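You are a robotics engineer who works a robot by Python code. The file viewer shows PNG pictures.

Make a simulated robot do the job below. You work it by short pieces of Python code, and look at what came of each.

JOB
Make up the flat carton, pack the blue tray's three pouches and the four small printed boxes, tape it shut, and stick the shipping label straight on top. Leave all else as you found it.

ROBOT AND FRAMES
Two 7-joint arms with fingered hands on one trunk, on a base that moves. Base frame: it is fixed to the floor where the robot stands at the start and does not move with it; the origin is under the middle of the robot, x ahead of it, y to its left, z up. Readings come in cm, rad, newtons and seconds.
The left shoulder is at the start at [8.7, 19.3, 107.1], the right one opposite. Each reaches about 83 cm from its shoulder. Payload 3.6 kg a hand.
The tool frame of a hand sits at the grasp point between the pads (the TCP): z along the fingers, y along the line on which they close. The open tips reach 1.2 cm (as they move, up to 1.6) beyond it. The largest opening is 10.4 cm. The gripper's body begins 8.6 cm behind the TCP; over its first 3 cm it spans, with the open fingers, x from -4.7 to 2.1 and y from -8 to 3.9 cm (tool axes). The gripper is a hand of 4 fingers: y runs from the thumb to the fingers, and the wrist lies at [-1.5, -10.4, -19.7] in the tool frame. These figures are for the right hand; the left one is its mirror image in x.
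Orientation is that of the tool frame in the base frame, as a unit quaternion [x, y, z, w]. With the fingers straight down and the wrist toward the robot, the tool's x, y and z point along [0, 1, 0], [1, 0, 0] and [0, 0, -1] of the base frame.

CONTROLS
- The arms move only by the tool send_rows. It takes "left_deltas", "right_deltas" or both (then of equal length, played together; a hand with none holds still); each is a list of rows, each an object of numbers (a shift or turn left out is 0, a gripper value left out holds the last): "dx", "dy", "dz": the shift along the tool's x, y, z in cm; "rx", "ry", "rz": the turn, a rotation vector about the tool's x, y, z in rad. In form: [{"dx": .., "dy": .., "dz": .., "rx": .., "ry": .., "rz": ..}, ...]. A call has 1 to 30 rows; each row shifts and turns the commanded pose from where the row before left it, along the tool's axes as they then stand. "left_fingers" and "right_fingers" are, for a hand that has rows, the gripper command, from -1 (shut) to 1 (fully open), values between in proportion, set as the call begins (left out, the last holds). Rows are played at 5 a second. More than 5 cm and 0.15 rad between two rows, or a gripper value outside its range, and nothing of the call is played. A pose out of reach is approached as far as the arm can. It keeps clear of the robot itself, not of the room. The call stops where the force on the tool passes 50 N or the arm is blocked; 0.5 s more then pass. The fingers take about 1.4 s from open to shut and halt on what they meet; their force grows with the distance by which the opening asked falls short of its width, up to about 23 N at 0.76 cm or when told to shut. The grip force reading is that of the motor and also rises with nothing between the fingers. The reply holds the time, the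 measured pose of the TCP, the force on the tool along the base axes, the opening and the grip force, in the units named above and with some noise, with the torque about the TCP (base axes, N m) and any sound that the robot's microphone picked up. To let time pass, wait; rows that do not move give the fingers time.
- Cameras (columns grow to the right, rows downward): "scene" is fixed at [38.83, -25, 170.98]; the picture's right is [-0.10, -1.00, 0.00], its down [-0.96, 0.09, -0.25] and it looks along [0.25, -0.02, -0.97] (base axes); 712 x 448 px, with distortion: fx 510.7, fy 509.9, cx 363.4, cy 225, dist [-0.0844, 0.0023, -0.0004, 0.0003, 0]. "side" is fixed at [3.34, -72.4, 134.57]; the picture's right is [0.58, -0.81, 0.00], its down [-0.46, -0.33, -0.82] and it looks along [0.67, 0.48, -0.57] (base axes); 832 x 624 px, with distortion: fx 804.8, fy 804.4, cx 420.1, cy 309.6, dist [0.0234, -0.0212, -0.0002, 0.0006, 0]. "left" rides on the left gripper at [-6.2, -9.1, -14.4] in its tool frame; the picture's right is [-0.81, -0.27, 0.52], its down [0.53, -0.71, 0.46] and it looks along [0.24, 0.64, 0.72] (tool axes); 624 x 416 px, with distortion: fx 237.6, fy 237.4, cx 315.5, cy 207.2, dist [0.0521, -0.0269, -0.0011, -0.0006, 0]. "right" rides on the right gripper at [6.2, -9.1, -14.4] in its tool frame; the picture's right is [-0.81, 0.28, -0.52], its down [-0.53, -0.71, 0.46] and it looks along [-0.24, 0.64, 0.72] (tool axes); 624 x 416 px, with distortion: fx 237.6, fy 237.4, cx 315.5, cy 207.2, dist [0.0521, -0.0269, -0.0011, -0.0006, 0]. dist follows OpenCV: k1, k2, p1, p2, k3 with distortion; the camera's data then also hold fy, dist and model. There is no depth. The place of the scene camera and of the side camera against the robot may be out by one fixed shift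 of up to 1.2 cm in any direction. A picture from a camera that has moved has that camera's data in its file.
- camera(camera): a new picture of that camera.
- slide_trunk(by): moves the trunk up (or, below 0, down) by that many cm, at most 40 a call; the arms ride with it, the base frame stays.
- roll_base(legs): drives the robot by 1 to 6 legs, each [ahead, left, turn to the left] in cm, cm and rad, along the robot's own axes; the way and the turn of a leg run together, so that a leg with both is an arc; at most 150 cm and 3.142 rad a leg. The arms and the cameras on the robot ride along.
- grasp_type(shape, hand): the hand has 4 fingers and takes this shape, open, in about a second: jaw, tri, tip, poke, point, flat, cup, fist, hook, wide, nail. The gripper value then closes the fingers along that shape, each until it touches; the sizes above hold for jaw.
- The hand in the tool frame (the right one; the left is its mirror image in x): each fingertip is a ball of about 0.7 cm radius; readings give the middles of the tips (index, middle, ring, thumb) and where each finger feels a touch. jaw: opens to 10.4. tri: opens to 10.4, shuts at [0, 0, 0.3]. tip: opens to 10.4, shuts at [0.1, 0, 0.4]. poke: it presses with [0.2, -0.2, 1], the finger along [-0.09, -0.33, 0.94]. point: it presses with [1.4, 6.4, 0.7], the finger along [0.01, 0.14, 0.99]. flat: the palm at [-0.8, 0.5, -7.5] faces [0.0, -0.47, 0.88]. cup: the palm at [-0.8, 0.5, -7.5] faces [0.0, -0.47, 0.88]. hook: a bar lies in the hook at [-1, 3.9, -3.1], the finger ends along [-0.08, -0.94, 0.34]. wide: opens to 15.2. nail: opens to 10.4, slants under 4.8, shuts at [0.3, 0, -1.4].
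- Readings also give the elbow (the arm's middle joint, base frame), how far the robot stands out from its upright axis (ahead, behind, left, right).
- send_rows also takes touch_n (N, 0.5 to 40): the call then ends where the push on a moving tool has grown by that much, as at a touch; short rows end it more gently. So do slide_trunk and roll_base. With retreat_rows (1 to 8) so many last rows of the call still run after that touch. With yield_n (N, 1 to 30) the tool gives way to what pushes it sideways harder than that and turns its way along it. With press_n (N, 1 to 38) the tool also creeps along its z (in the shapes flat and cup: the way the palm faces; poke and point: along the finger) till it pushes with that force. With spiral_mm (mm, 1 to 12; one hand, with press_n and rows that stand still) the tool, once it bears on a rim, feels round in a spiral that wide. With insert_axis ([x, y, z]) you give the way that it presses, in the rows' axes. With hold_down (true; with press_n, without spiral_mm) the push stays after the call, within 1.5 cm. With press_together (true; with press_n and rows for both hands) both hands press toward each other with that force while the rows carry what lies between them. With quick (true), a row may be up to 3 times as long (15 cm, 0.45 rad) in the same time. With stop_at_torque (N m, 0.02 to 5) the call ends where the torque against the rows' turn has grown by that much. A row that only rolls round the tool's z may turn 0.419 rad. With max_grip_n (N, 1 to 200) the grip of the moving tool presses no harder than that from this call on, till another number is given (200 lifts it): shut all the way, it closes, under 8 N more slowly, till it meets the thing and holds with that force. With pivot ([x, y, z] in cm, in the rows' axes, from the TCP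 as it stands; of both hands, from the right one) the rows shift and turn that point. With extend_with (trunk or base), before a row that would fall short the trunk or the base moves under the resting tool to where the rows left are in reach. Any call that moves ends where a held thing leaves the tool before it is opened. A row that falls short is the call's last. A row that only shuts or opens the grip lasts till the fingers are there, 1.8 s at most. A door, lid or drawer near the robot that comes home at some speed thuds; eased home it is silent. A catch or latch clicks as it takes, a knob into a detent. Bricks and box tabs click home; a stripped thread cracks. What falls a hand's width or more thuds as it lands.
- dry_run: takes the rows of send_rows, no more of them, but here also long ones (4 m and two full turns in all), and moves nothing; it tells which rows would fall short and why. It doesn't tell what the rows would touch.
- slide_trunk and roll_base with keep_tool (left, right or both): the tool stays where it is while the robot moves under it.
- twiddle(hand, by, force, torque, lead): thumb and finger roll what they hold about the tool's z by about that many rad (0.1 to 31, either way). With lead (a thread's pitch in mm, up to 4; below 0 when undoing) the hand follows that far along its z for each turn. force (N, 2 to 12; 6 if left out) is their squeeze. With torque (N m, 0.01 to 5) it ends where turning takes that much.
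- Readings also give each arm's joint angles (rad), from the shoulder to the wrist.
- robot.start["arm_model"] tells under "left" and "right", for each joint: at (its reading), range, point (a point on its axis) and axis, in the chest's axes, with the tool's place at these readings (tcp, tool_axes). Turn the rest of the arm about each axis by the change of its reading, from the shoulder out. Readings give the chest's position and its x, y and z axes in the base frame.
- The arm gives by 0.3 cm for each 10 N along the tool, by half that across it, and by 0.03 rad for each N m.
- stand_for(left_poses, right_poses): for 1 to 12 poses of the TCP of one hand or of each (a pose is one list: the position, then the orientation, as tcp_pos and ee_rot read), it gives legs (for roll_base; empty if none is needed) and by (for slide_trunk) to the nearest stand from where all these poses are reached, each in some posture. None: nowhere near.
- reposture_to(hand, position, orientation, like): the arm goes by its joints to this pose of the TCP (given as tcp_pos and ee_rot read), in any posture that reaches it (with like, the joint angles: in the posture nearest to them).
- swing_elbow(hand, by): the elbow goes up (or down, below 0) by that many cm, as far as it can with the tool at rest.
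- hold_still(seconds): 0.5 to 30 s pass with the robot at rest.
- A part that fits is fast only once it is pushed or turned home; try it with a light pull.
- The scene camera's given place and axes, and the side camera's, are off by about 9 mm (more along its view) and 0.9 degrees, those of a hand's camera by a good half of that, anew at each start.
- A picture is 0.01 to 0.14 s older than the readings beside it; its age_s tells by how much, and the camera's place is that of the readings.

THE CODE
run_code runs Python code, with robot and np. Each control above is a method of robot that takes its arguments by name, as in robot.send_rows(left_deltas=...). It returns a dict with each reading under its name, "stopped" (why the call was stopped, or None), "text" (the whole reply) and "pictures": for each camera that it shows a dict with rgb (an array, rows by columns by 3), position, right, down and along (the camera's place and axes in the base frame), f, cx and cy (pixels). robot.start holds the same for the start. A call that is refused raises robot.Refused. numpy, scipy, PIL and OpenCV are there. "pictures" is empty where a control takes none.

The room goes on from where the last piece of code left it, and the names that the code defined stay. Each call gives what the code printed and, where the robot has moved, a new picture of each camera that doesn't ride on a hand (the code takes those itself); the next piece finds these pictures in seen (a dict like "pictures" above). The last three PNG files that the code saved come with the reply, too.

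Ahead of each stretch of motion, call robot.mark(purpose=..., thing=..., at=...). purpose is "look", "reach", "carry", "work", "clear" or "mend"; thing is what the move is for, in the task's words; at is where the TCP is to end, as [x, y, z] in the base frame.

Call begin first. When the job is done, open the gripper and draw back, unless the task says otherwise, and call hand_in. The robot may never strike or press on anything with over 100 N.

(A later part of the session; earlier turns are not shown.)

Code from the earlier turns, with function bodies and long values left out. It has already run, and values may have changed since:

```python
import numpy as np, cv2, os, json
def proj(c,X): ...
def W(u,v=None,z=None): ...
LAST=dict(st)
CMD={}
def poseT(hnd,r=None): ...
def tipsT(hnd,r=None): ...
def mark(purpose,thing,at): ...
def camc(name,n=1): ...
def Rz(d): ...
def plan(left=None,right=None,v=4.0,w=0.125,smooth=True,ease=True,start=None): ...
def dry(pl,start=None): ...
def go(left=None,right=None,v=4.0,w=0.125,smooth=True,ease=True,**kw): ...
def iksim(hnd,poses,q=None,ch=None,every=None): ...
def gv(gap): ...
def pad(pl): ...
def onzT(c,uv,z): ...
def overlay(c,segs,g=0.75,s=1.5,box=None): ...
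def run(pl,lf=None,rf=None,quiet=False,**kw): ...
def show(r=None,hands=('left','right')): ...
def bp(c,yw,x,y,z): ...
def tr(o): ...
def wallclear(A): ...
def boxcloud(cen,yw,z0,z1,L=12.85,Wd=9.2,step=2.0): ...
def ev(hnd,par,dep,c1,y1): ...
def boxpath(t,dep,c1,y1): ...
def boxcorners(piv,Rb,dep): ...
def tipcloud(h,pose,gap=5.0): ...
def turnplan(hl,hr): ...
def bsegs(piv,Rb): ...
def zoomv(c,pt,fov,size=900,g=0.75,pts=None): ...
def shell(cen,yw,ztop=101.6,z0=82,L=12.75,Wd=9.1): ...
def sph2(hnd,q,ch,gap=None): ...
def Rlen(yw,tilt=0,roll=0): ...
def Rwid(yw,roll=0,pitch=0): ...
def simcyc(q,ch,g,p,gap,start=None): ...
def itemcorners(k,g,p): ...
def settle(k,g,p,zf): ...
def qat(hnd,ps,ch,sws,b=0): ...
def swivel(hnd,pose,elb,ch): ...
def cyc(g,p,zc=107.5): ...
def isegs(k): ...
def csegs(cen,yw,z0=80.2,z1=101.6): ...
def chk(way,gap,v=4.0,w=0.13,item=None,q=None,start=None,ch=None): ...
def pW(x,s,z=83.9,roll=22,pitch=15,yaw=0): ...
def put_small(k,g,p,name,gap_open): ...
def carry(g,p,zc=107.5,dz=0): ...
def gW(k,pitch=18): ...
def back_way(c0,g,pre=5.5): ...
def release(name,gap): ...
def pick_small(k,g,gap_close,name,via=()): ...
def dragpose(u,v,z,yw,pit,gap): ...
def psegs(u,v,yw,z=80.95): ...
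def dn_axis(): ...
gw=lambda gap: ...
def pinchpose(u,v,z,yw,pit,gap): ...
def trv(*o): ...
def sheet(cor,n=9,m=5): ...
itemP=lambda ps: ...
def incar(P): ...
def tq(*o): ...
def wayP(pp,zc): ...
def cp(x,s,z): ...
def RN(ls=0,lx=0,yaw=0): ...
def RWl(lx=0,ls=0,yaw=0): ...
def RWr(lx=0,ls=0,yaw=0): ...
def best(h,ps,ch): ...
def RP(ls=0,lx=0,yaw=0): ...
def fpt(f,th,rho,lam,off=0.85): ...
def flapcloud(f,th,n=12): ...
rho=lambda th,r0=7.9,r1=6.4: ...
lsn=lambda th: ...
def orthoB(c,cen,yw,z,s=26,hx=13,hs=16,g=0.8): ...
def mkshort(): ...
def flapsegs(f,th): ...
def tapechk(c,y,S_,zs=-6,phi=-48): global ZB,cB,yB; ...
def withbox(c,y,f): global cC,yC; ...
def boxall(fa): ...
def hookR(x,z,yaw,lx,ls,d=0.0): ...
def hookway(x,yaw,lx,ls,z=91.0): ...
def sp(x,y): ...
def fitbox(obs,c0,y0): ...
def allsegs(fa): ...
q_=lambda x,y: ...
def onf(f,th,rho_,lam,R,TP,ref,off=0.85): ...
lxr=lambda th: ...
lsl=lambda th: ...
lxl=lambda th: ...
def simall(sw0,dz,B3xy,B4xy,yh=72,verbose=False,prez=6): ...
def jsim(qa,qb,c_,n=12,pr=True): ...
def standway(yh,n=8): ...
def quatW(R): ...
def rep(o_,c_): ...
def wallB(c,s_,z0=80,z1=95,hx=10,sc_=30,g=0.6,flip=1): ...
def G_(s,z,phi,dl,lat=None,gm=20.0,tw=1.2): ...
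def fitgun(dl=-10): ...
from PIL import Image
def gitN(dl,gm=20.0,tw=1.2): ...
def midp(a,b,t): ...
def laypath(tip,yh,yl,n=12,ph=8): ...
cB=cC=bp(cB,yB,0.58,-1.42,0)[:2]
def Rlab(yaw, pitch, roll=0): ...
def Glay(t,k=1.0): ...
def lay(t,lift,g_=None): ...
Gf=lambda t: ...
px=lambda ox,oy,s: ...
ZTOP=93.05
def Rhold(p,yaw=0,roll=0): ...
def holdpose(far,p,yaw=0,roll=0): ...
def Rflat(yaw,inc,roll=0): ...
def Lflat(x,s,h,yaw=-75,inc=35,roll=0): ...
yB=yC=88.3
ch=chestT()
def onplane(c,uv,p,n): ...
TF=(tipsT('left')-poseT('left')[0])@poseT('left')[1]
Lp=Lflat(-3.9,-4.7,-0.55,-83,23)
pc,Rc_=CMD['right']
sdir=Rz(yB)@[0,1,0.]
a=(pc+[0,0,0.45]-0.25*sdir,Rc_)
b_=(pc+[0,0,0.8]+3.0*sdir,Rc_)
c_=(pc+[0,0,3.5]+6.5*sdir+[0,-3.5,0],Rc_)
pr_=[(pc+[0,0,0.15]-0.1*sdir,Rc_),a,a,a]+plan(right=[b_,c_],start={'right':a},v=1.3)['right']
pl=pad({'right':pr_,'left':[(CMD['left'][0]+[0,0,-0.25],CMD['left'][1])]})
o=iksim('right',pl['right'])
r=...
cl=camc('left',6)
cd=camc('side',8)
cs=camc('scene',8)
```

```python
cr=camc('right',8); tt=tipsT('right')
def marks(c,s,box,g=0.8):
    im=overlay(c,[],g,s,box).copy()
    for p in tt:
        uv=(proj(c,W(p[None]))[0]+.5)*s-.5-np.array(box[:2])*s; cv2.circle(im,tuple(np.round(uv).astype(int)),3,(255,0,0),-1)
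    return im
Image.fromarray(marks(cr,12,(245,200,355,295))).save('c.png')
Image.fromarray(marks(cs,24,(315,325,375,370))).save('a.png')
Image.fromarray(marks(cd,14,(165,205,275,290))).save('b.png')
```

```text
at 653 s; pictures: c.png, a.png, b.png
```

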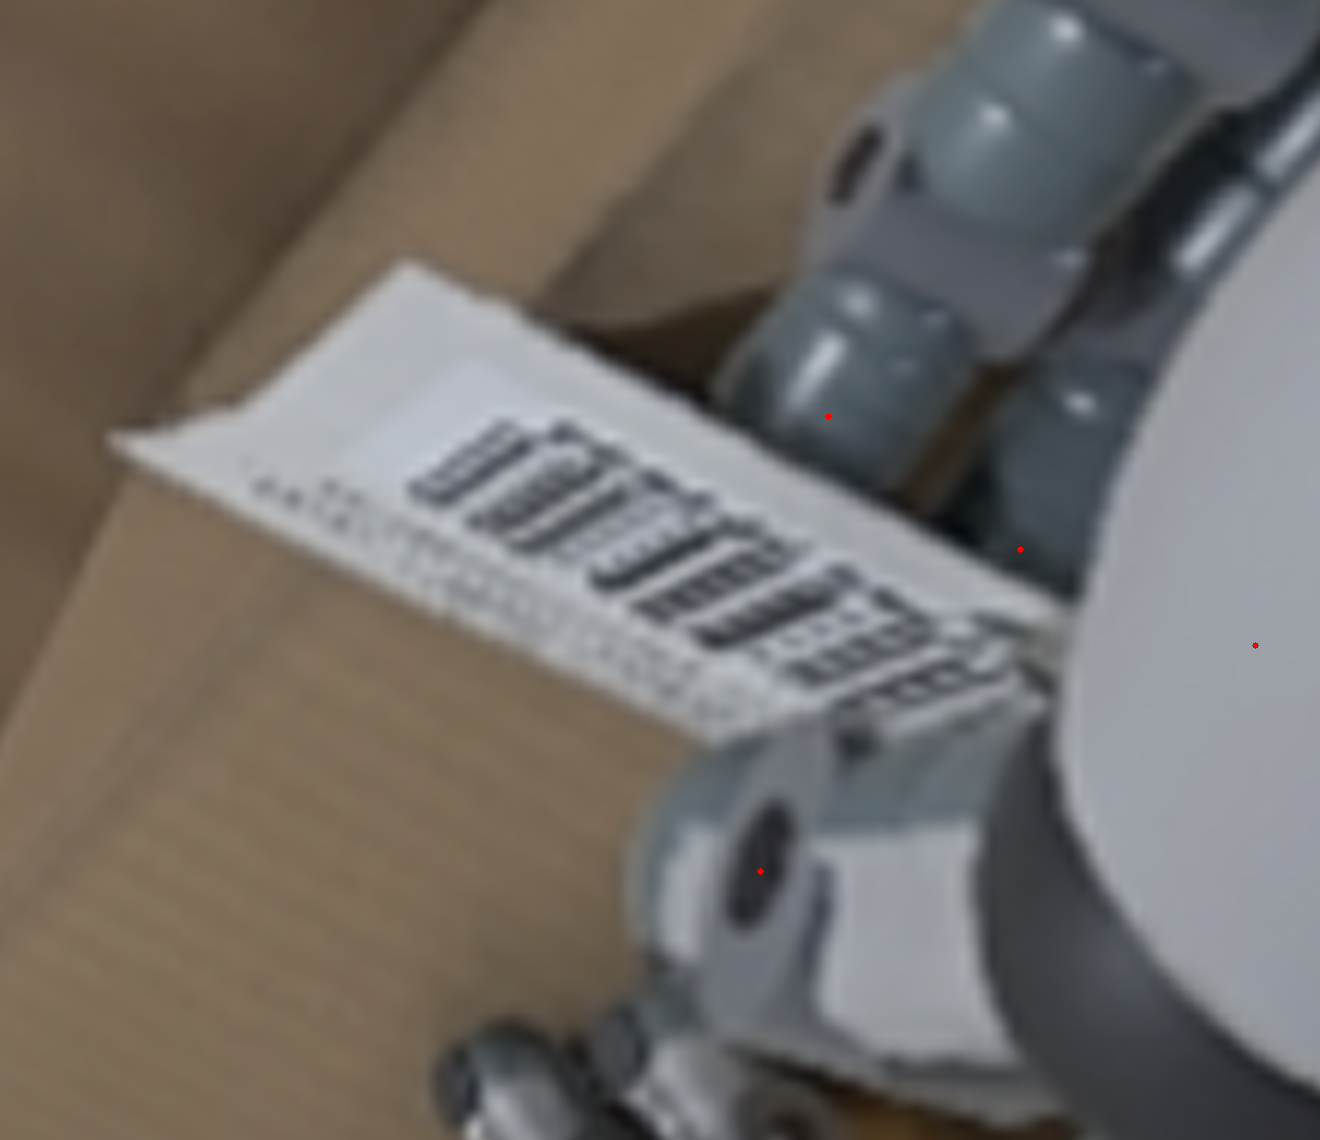

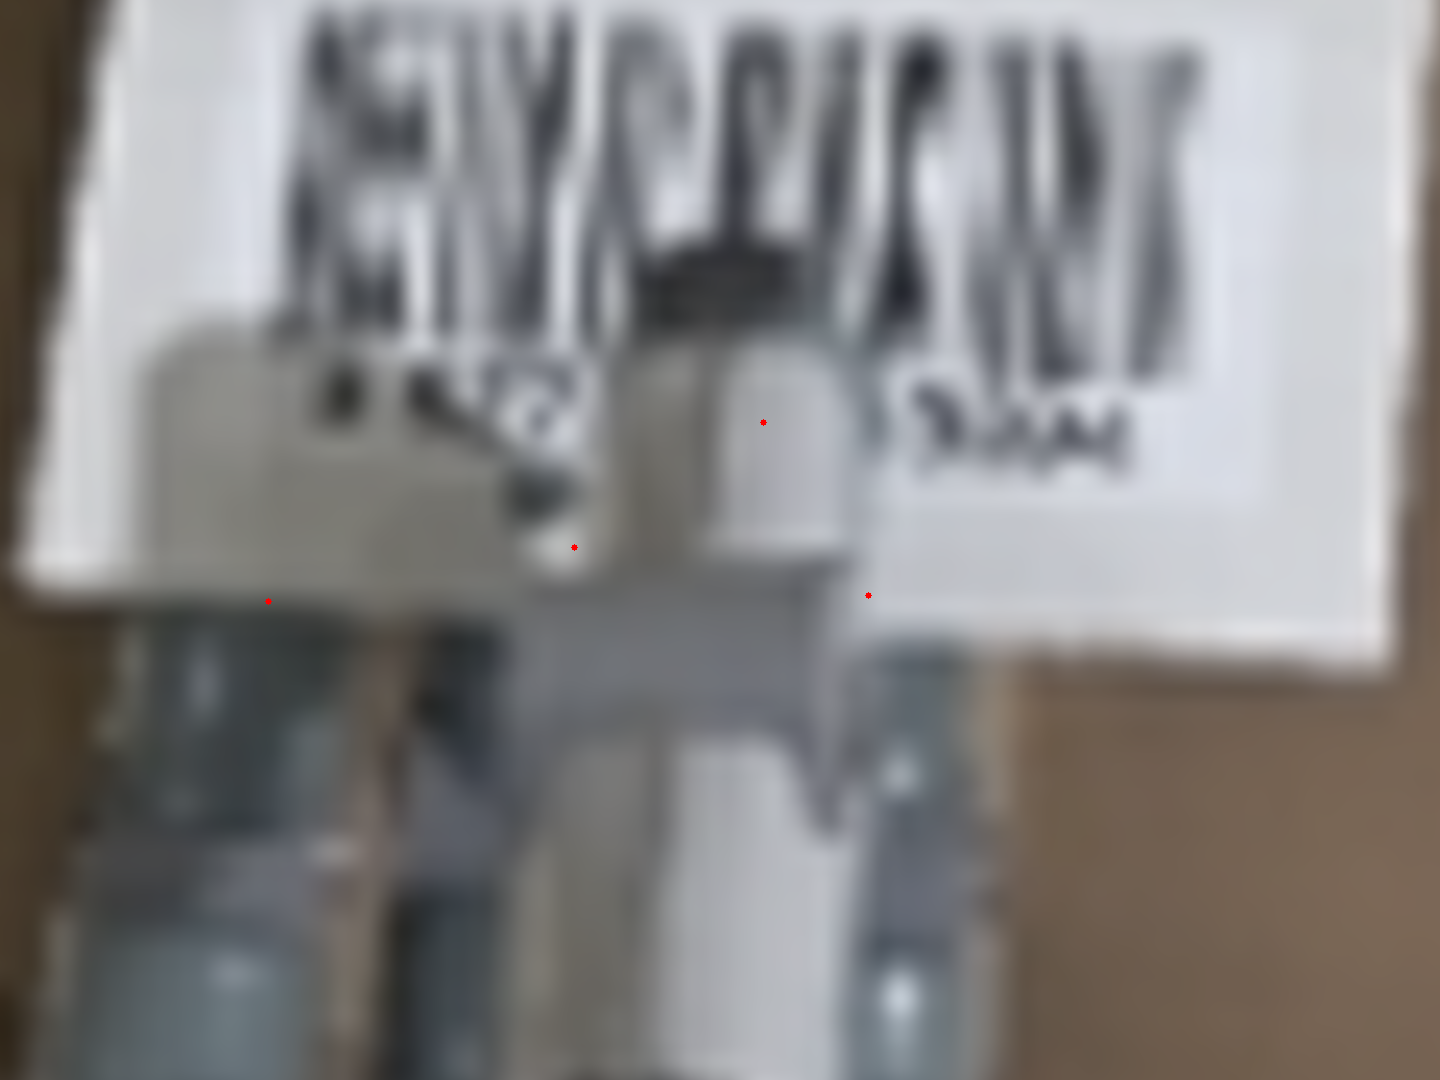

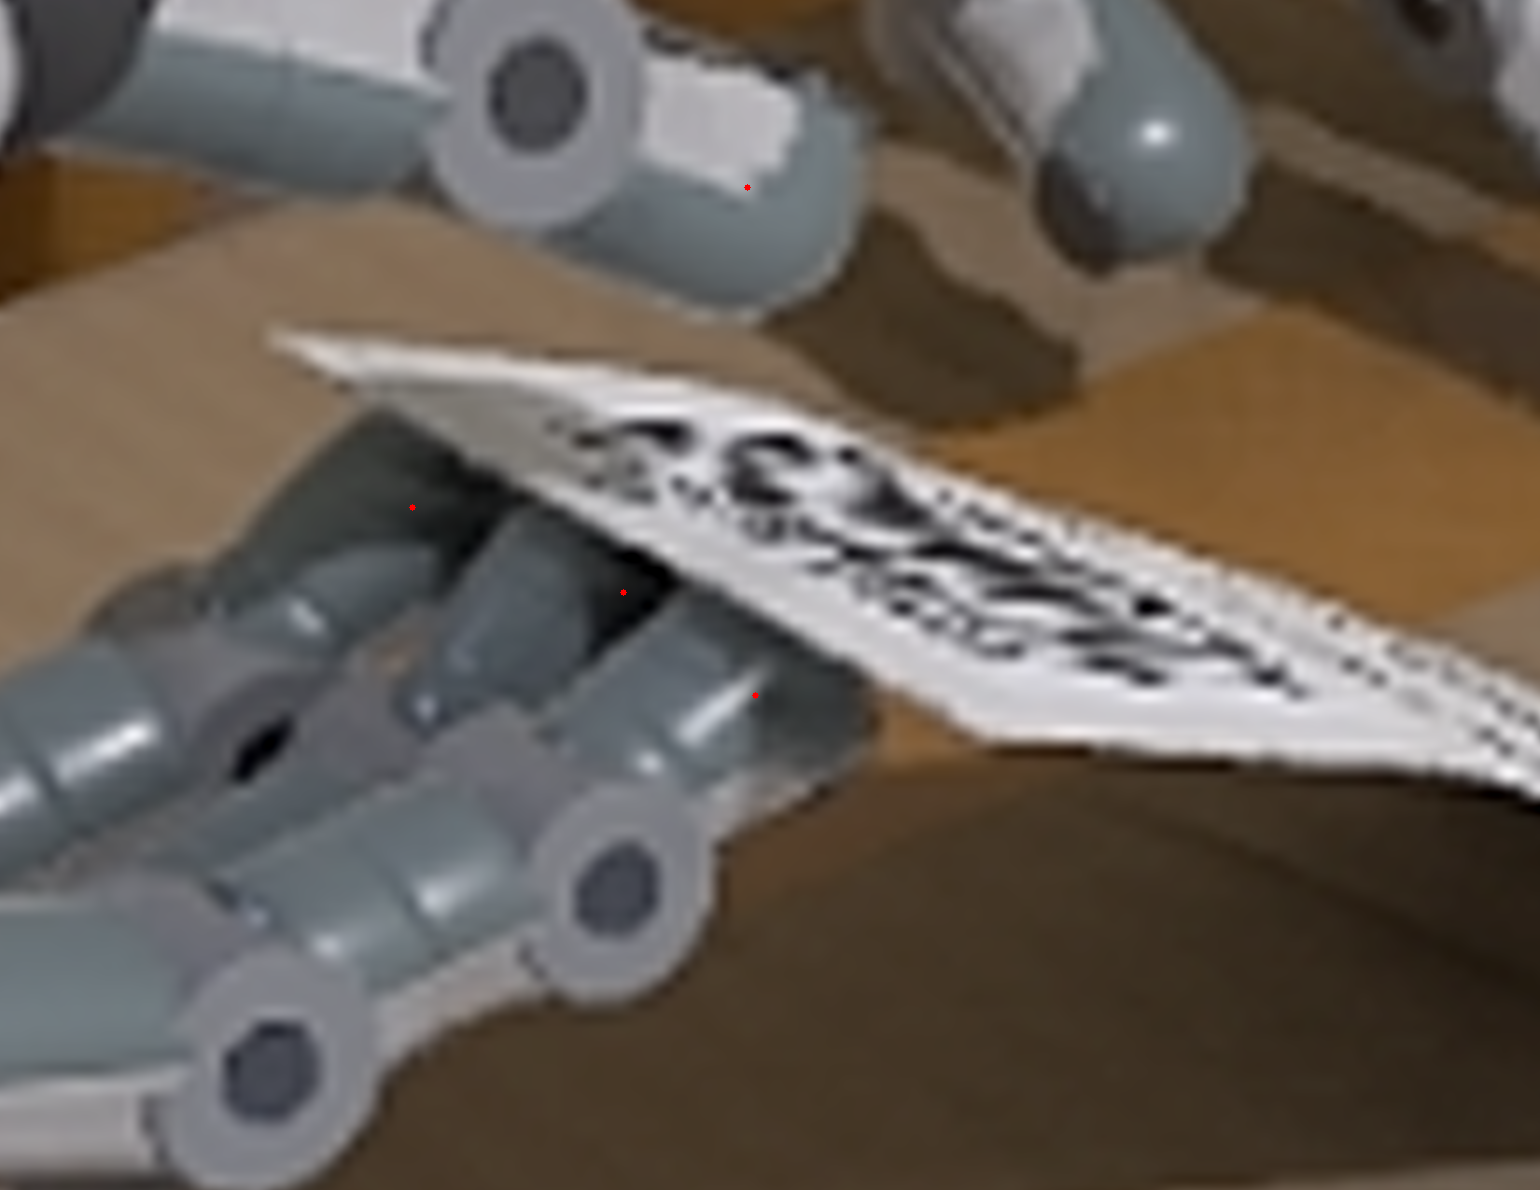

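```python
pr,Rr=poseT('right'); D9=px(130,190,9)
P_=onplane(cd,D9(365,880),pr+Rr[:,0]*-0.3,Rr[:,0]); print('mid PIP hub open',((P_-pr)@Rr).round(2))
# carton's new place from the tape strip
def tapefit(c,z=ZTOP,srng=(-11.5,11.5)):
    im=c['rgb'].astype(np.float32); sat=(im[...,0]-im[...,2])/(im.sum(-1)+1); xs=np.arange(-4.5,4.51,0.04); out=[]
    for s_ in np.arange(*srng,0.4):
        uv=proj(c,W(np.array([bp(cB,yB,x,s_,z) for x in xs]))).astype(np.float32); p_=cv2.remap(sat,uv[None,:,0],uv[None,:,1],cv2.INTER_CUBIC)[0]; d=np.gradient(cv2.GaussianBlur(p_[None],(0,0),3)[0])
        i,j=d.argmax(),d.argmin()
        if abs(xs[j]-xs[i]-4.75)<0.25: out.append((s_,(xs[i]+xs[j])/2))
    out=np.array(out); k=np.polyfit(out[:,0],out[:,1],1); print('n',len(out),'x0 %.2f slope %.2f deg rms %.2f'%(k[1],np.degrees(k[0]),np.std(out[:,1]-np.polyval(k,out[:,0])))); return k
Lh=Lflat(-0.5,-3.6,5.0,-83,26); CMD['left']=poseT('left')
pl=pad({'left':plan(left=[(poseT('left')[0]+[0,0.3,2],poseT('left')[1]),Lh],v=1.6)['left'],'right':[CMD['right']]})
mark('mend','shipping label: take hold of it again',CMD['right'][0]); r=run(pl,rf=-0.995,max_grip_n=4); print((tipsT('right')-poseT('right')[0])@poseT('right')[1])
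cs=camc('scene',4); k=tapefit(cs); Image.fromarray(orthoB(cs,cB,yB,ZTOP,s=34)).save('a.png')
cd=camc('side',3); Image.fromarray(overlay(cd,[],0.9,6,(130,150,400,310))).save('b.png')
cr=camc('right',4); Image.fromarray(overlay(cr,[],0.9,5,(200,170,400,340))).save('c.png')
```

```text
mid PIP hub open [-0.3   4.47 -3.52]
t 654.5 
L p [56.94  2.56 96.09] y [ 0.14 -0.99  0.02] z [-0.   -0.02 -1.  ] F [-0.3  0.3 -0.8] M [ 0.01  0.   -0.02] gap 0.01 0.1 elb [ 29.  18. 112.] q [ 1.33  0.17 -0.55  0.92  1.18 -1.54 -1.16] touch 
R p [ 45.19 -15.13 100.16] y [-0.27  0.01 -0.96] z [ 0.96 -0.03 -0.27] F [-0.2  0.2  0.2] M [ 0.02 -0.03  0.01] gap 0.01 3.2 elb [ 34. -40. 127.] q [ 1.96  0.59 -2.05  2.33  0.69 -1.48 -1.1 ] touch [[0.52, -0.07, 0.4], [-1.43, 0.58, 0.29], None, [0.17, -0.11, 0.34]]
  > stops so far: 1, the hardest at 56 N
[[ 0.7   0.28  0.41]
 [-1.1   1.27  0.39]
 [-2.81  0.19  0.11]
 [ 0.06 -0.67  0.29]]
n 19 x0 -0.07 slope 0.71 deg rms 0.01
at 655 s; pictures: scene, side, a.png, b.png, c.png
```

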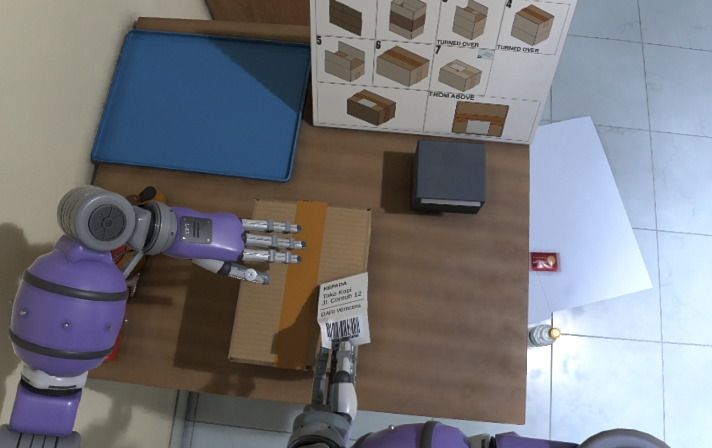

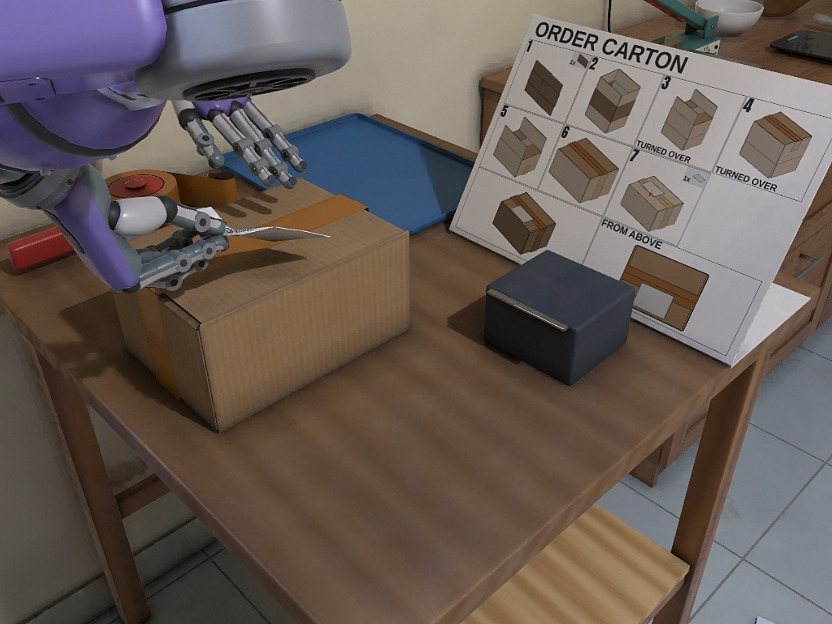

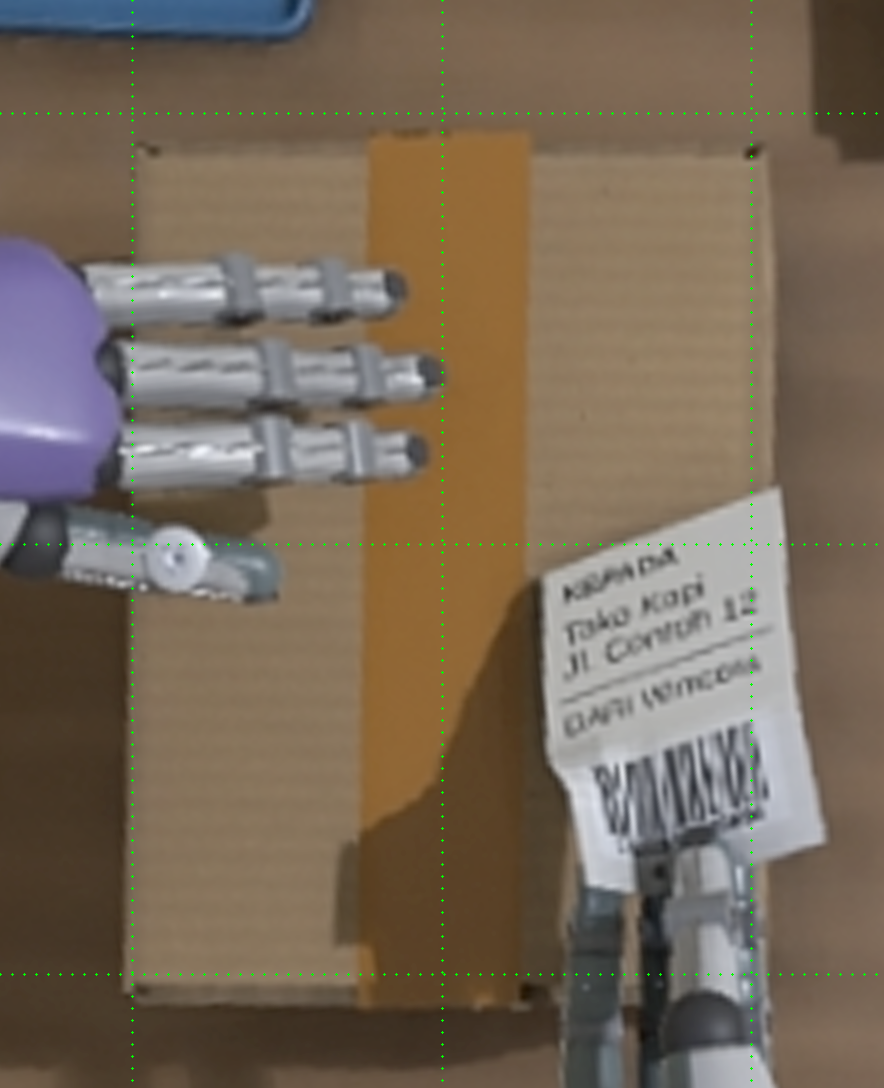

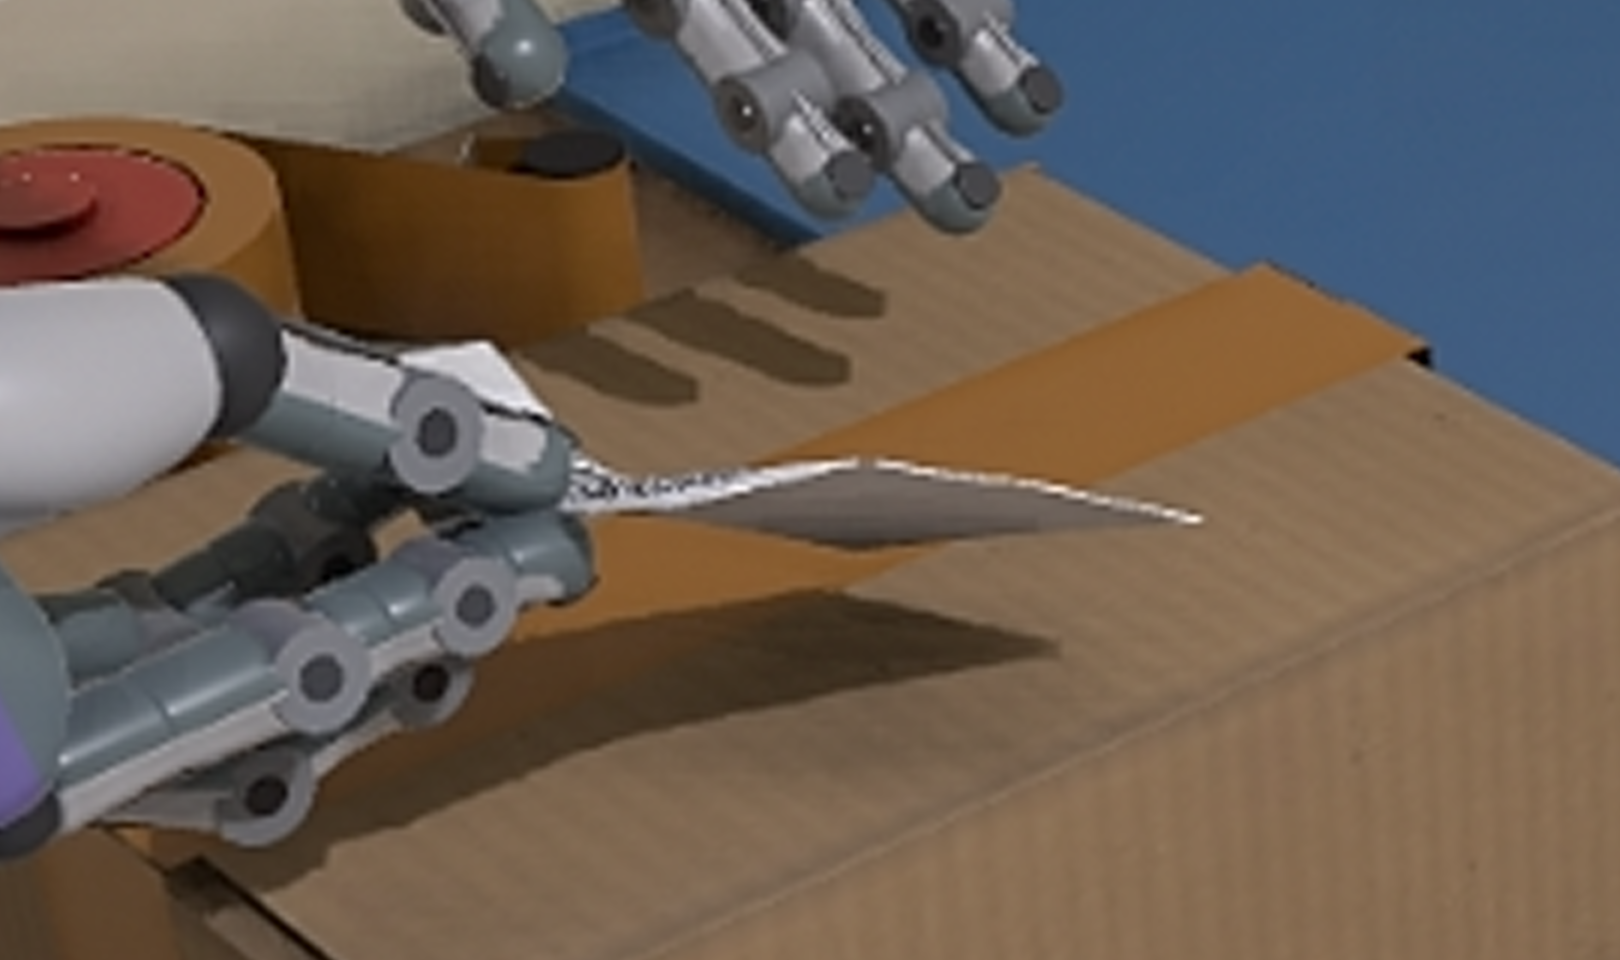

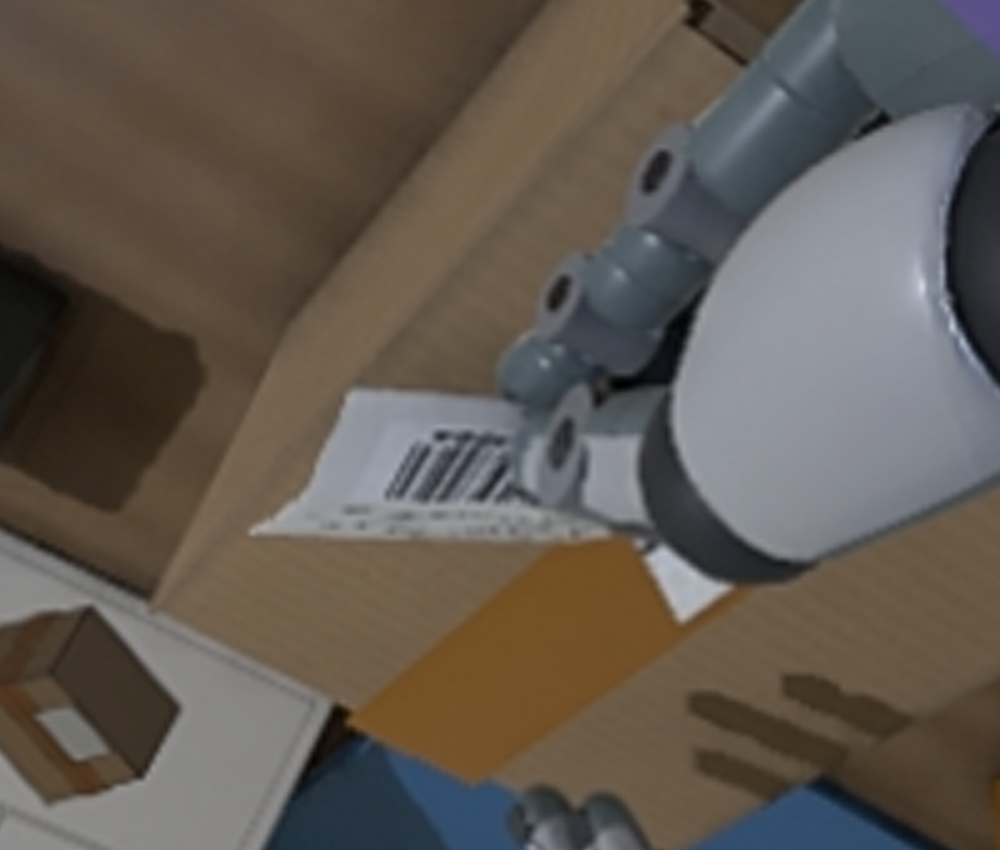

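```python
cB=cC=bp(cB,yB,-0.06,1.0,0)[:2]; yB=yC=yB-0.71; print(cB,yB); CB=boxcloud(cB,yB,80,93.0)
pr,Rr=CMD['right']
Rh=Rlab(yB-90-2.0,14)
hv=(cp(-4.7,2.6,ZTOP+8.6),Rh)
pl=plan(right=[(pr+[0.6,0.6,2.4],Rr),hv],left=[Lflat(1.5,-4,5.5,-80,26),Lflat(3.0,-4.2,5.5,-80,26)],v=1.6); r=dry(pl)
oL=iksim('left',pl['left']); oR=iksim('right',pl['right']); print(oL[-1][0],oR[-1][0],wallclear(sph2('left',oL[-1][0],ch,5)))
if 'every row is in reach' in r['text']:
    mark('mend','shipping label: back over its place',hv[0]); r=run(pl,rf=gv(1.5)); print((tipsT('right')-poseT('right')[0])@poseT('right')[1])
    cs=camc('scene',4); Image.fromarray(orthoB(cs,cB,yB,ZTOP,s=34)).save('a.png')
    cd=camc('side',3); Image.fromarray(overlay(cd,[],0.9,6,(130,130,400,310))).save('b.png')
    cr=camc('right',4); Image.fromarray(overlay(cr,[],0.9,5,(200,150,400,320))).save('c.png')
```

```text
[54.48 -7.28] 87.59
every row is in reach
[ 1.29  0.26 -0.51  1.03  1.21 -1.57 -1.13] [ 1.98  0.48 -1.99  2.06  0.78 -1.4  -1.19] 11.217097832877112
t 656.4 
L p [55.94  5.84 96.75] y [ 0.18 -0.98  0.02] z [ 0.   -0.02 -1.  ] F [-0.6 -0.1  0.2] M [-0.01  0.03 -0.01] gap 0.01 0.0 elb [ 28.  21. 111.] q [ 1.29  0.25 -0.51  1.02  1.19 -1.57 -1.11] touch 
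R p [ 51.57 -11.78 101.52] y [-0.25  0.01 -0.97] z [ 0.97 -0.07 -0.25] F [-0.4  1.2 -0.8] M [-0.01 -0.01  0.03] gap 1.47 0.0 elb [ 35. -36. 127.] q [ 1.98  0.48 -1.99  2.06  0.79 -1.4  -1.2 ] touch [[0.76, 0.98, 0.5], None, None, None]
  > stops so far: 1, the hardest at 56 N
[[ 0.54  1.64  0.4 ]
 [-1.1   1.43  0.38]
 [-2.77  1.54 -0.02]
 [-0.02 -1.53  0.3 ]]
at 657 s; pictures: scene, side, a.png, b.png, c.png
```

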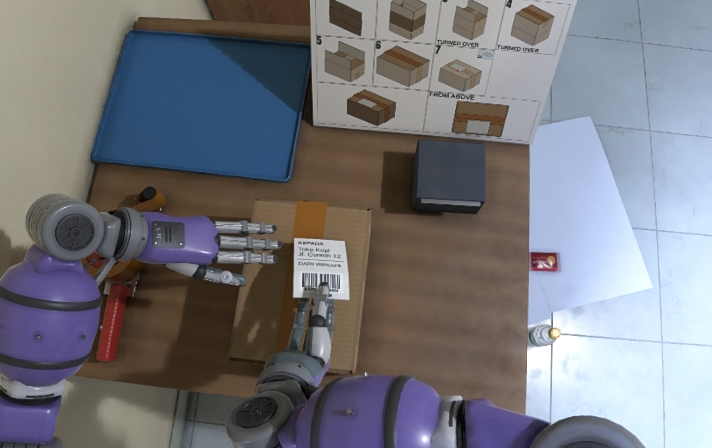

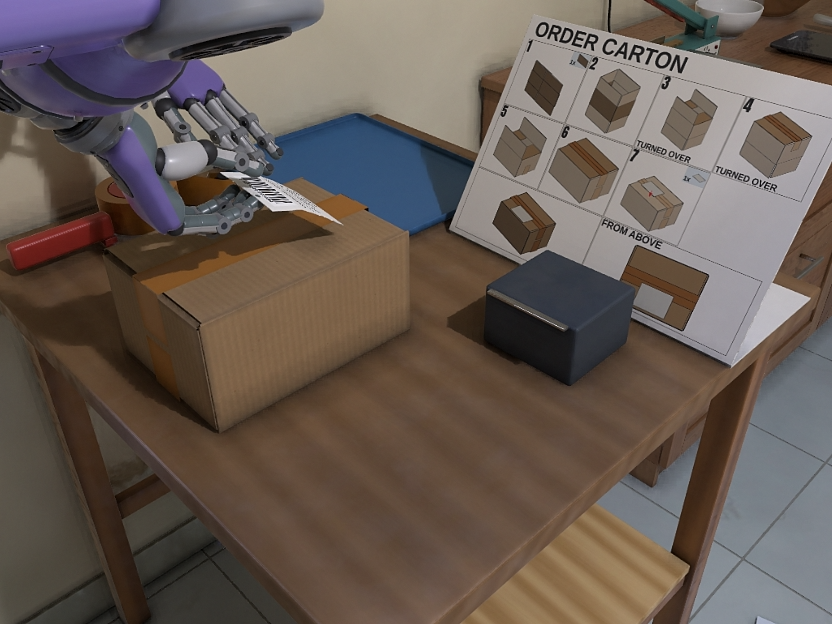

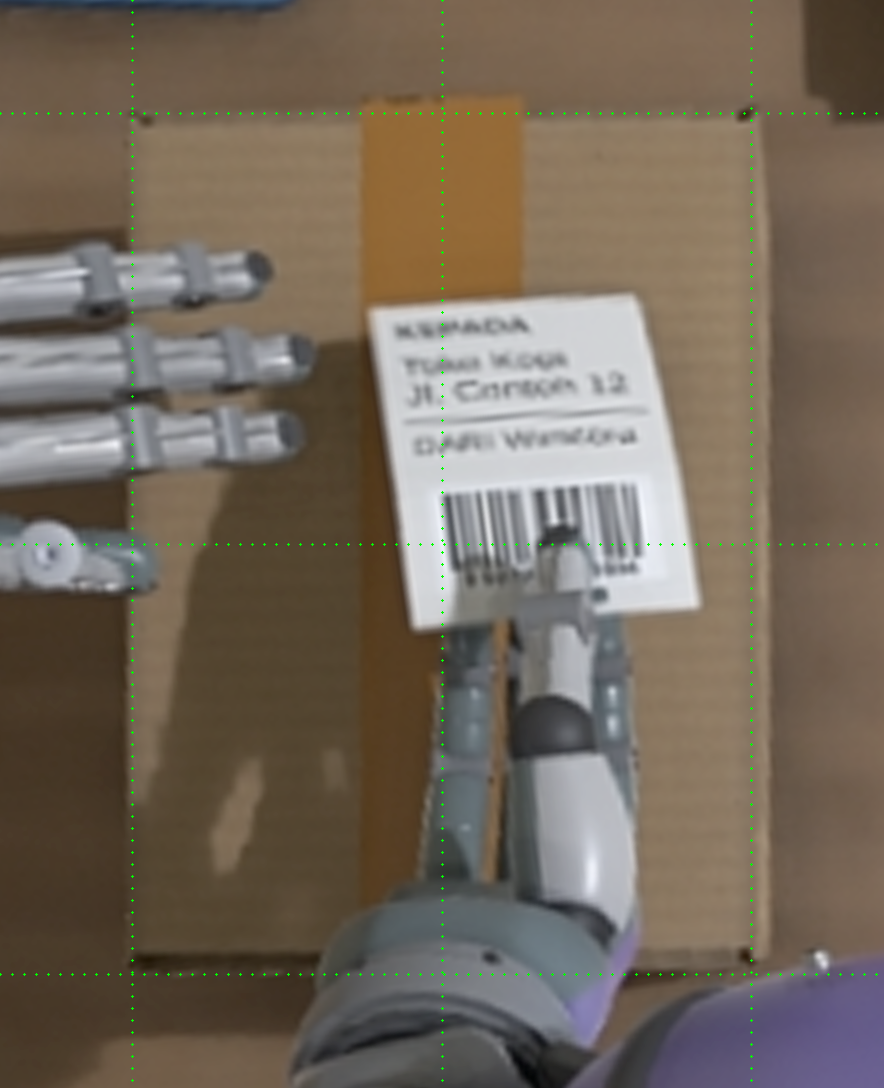

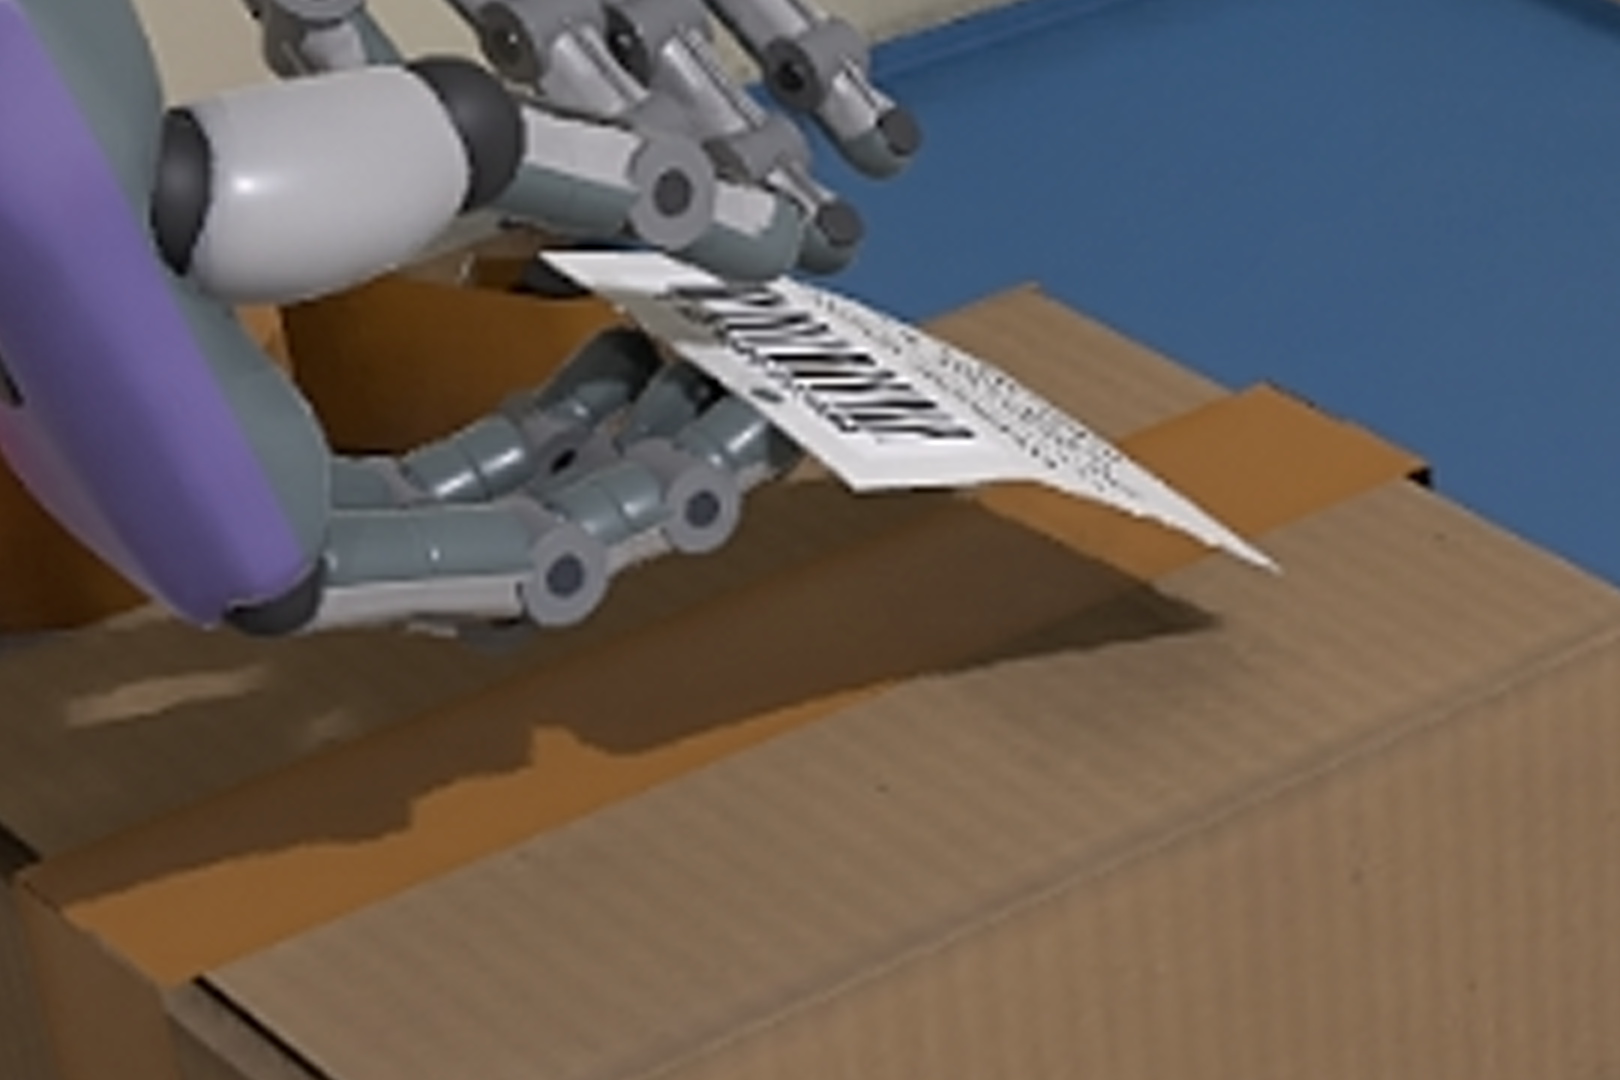

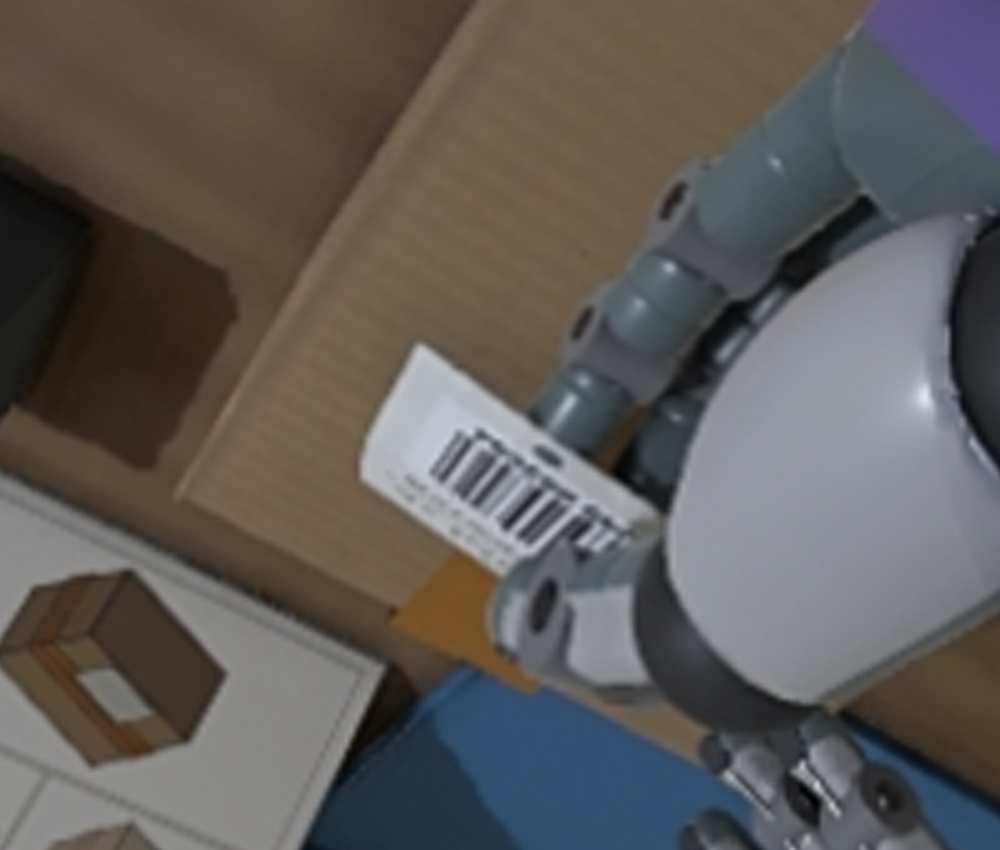

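```python
def O_(x,y,sc=34,z=None): return proj(cs,W(bp(cB,yB,13-(x+.5)/sc,-16+(y+.5)/sc,ZTOP if z is None else z)[None]))[0]
D_=px(130,130,6); R_=px(200,150,5)
fR=tr([(cs,O_(636,293)),(cd,D_(1281,574))]); nR=tr([(cs,O_(700,607)),(cd,D_(853,491)),(cr,R_(418,342))]); nL=tr([(cs,O_(413,632)),(cd,D_(540,254))])
pr,Rr=poseT('right')
for z in(93.5,94,94.5,95):
    p_=onzT(cs,O_(368,308),z); print(z,incar(p_),np.linalg.norm(p_-fR).round(2),np.linalg.norm(p_-nL).round(2))
for k,v in dict(fR=fR,nR=nR,nL=nL).items(): print(k,incar(v),((v-pr)@Rr).round(2))
print(np.linalg.norm(fR-nR),np.linalg.norm(nL-nR))
cl=camc('left',4); Image.fromarray(overlay(cl,[],0.7,4,(230,30,500,230))).save('a.png')
```

```text
93.5 [[ 2.09 -6.83 93.5 ]] 7.88 13.45
94 [[ 2.   -6.71 94.  ]] 7.77 13.04
94.5 [[ 1.91 -6.6  94.5 ]] 7.69 12.64
95 [[ 1.82 -6.49 95.  ]] 7.64 12.25
fR [[-5.76 -7.02 94.25]] [ 0.81  4.63 11.26]
nR [[ -8.05   2.67 100.25]] [3.42 1.2  0.46]
nL [[ -0.58   3.42 101.79]] [-4.01 -0.07 -0.88]
11.628073177854061 7.654651719998955
at 657 s; pictures: a.png
```

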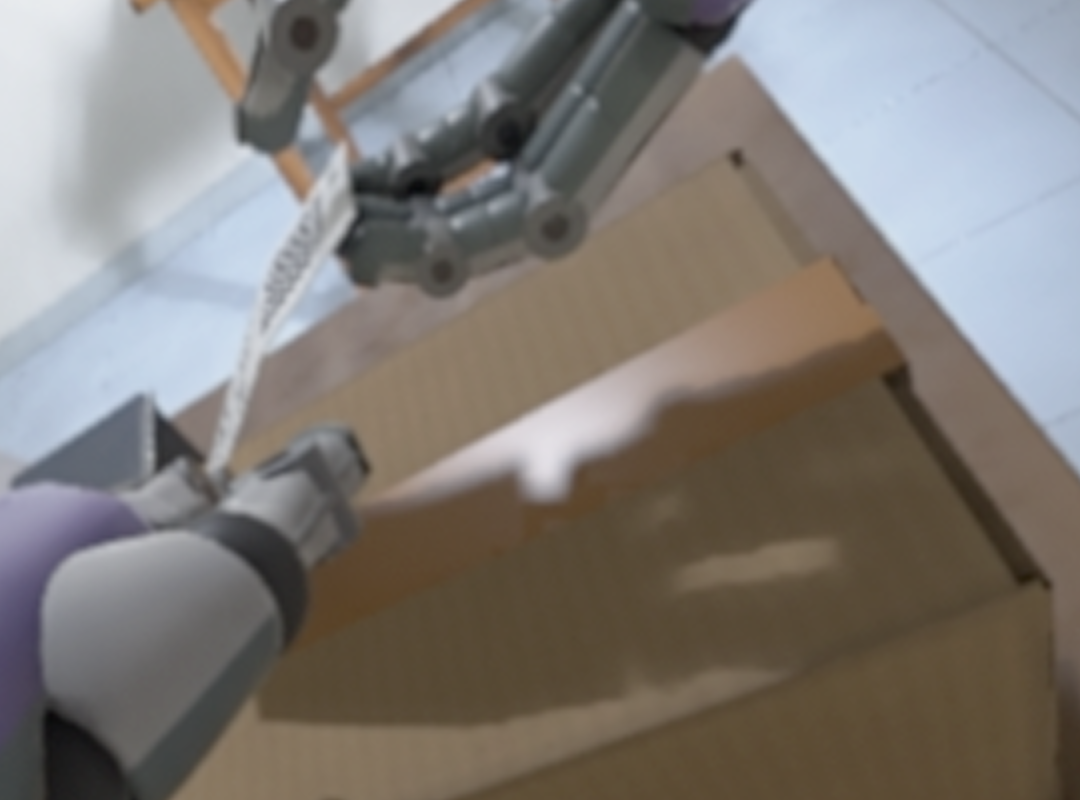

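```python
fL=fR+(nL-nR); Lt=(np.array([fL,fR,nR,nL])-pr)@Rr; ATT=np.array([0.7,0.95,0.5])
KN=np.array([[0.6,2.7,-3.9,0.75],[-1.1,4.47,-3.52,0.75],[-1.1,3.3,-1.0,0.7],[-2.8,3.0,-3.9,0.75],[-2.8,2.3,-1.4,0.7],[1.2,3.9,-8,0.3],[-4,3.9,-8,0.3]])
def lowest(P): return ((P[0]+KN[:,:3]@P[1].T)[:,2]-KN[:,3]).min()-ZTOP
def solveR(pitch,roll):
    f=lambda y: (Rz(yB).T@Rlab(y,pitch,roll)@((Lt[0]+Lt[1])/2-(Lt[2]+Lt[3])/2))[0]
    from scipy.optimize import brentq
    y=brentq(f,-50,30); return Rlab(y,pitch,roll),y
for roll in(-10,-6,0,6,10):
    R_,y=solveR(22,roll); c_=(Lt@R_.T)@Rz(yB); P2=(cp(-5.45,4.15,ZTOP+3.7)-R_@ATT,R_)
    print(roll,'yaw %.1f'%y,'width',(c_[0]-c_[1]).round(2),'len',(c_[1]-c_[2]).round(2),'lowest %.2f'%lowest(P2),iksim('right',[P2])[-1][0])
```

```text
-10 yaw -15.3 width [ 7.63 -0.46  0.47] len [-0.  -8.8 -7.6] lowest 0.95 [ 1.92  0.33 -1.98  1.87  1.01 -1.5  -1.21]
-6 yaw -16.9 width [ 7.55 -0.86  0.95] len [ 0.   -8.92 -7.46] lowest 1.04 [ 1.91  0.35 -1.96  1.88  0.99 -1.49 -1.15]
0 yaw -19.0 width [ 7.34 -1.39  1.68] len [ 0.   -9.11 -7.22] lowest 1.19 [ 1.89  0.38 -1.93  1.9   0.95 -1.48 -1.06]
6 yaw -20.9 width [ 7.03 -1.84  2.39] len [-0.   -9.32 -6.95] lowest 1.38 [ 1.87  0.41 -1.9   1.92  0.91 -1.46 -0.96]
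10 yaw -21.9 width [ 6.78 -2.1   2.86] len [-0.   -9.46 -6.76] lowest 1.53 [ 1.85  0.43 -1.89  1.94  0.87 -1.45 -0.89]
at 657 s; pictures: none, as the robot has not moved
```

```python
R_,y=solveR(20,-12); farT=(Lt[0]+Lt[1])/2
P1=(cp(-4.55,-5.7,ZTOP+0.6)-R_@farT,R_); a1=incar(P1[0]+R_@ATT)[0]; print('att at first touch',a1,y)
xa=a1[0]; P15=(cp(xa,3.55,ZTOP+5.4)-R_@ATT,R_); P2=(cp(xa,4.2,ZTOP+3.6)-R_@ATT,R_); print(lowest(P2))
pl=plan(right=[P1,P15,P2],v=0.9,w=0.05); r=dry(pl)
if 'every row is in reach' in r['text']:
    mark('mend','shipping label: lay it on the carton again',P2[0]); r=run(pl)
    cs=camc('scene',4); Image.fromarray(orthoB(cs,cB,yB,ZTOP,s=34)).save('a.png')
    cd=camc('side',3); Image.fromarray(overlay(cd,[],0.9,6,(130,130,400,310))).save('b.png')
    cl=camc('left',4); Image.fromarray(overlay(cl,[],0.7,4,(230,30,500,230))).save('c.png')
```

```text
att at first touch [ -5.71   2.93 100.6 ] -14.174850775488189
0.6378129790028737
every row is in reach
t 659.5 
R p [ 49.98 -12.01  97.55] y [-0.38 -0.12 -0.92] z [ 0.91 -0.23 -0.34] F [ 0.  -0.3  0.9] M [ 0.05 -0.01  0.02] gap 1.51 0.0 elb [ 37. -31. 126.] q [ 1.92  0.32 -2.02  1.89  0.98 -1.51 -1.22] touch [[0.86, 0.83, 0.47], None, None, None]
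  > stops so far: 1, the hardest at 56 N
at 660 s; pictures: scene, side, a.png, b.png, c.png
```

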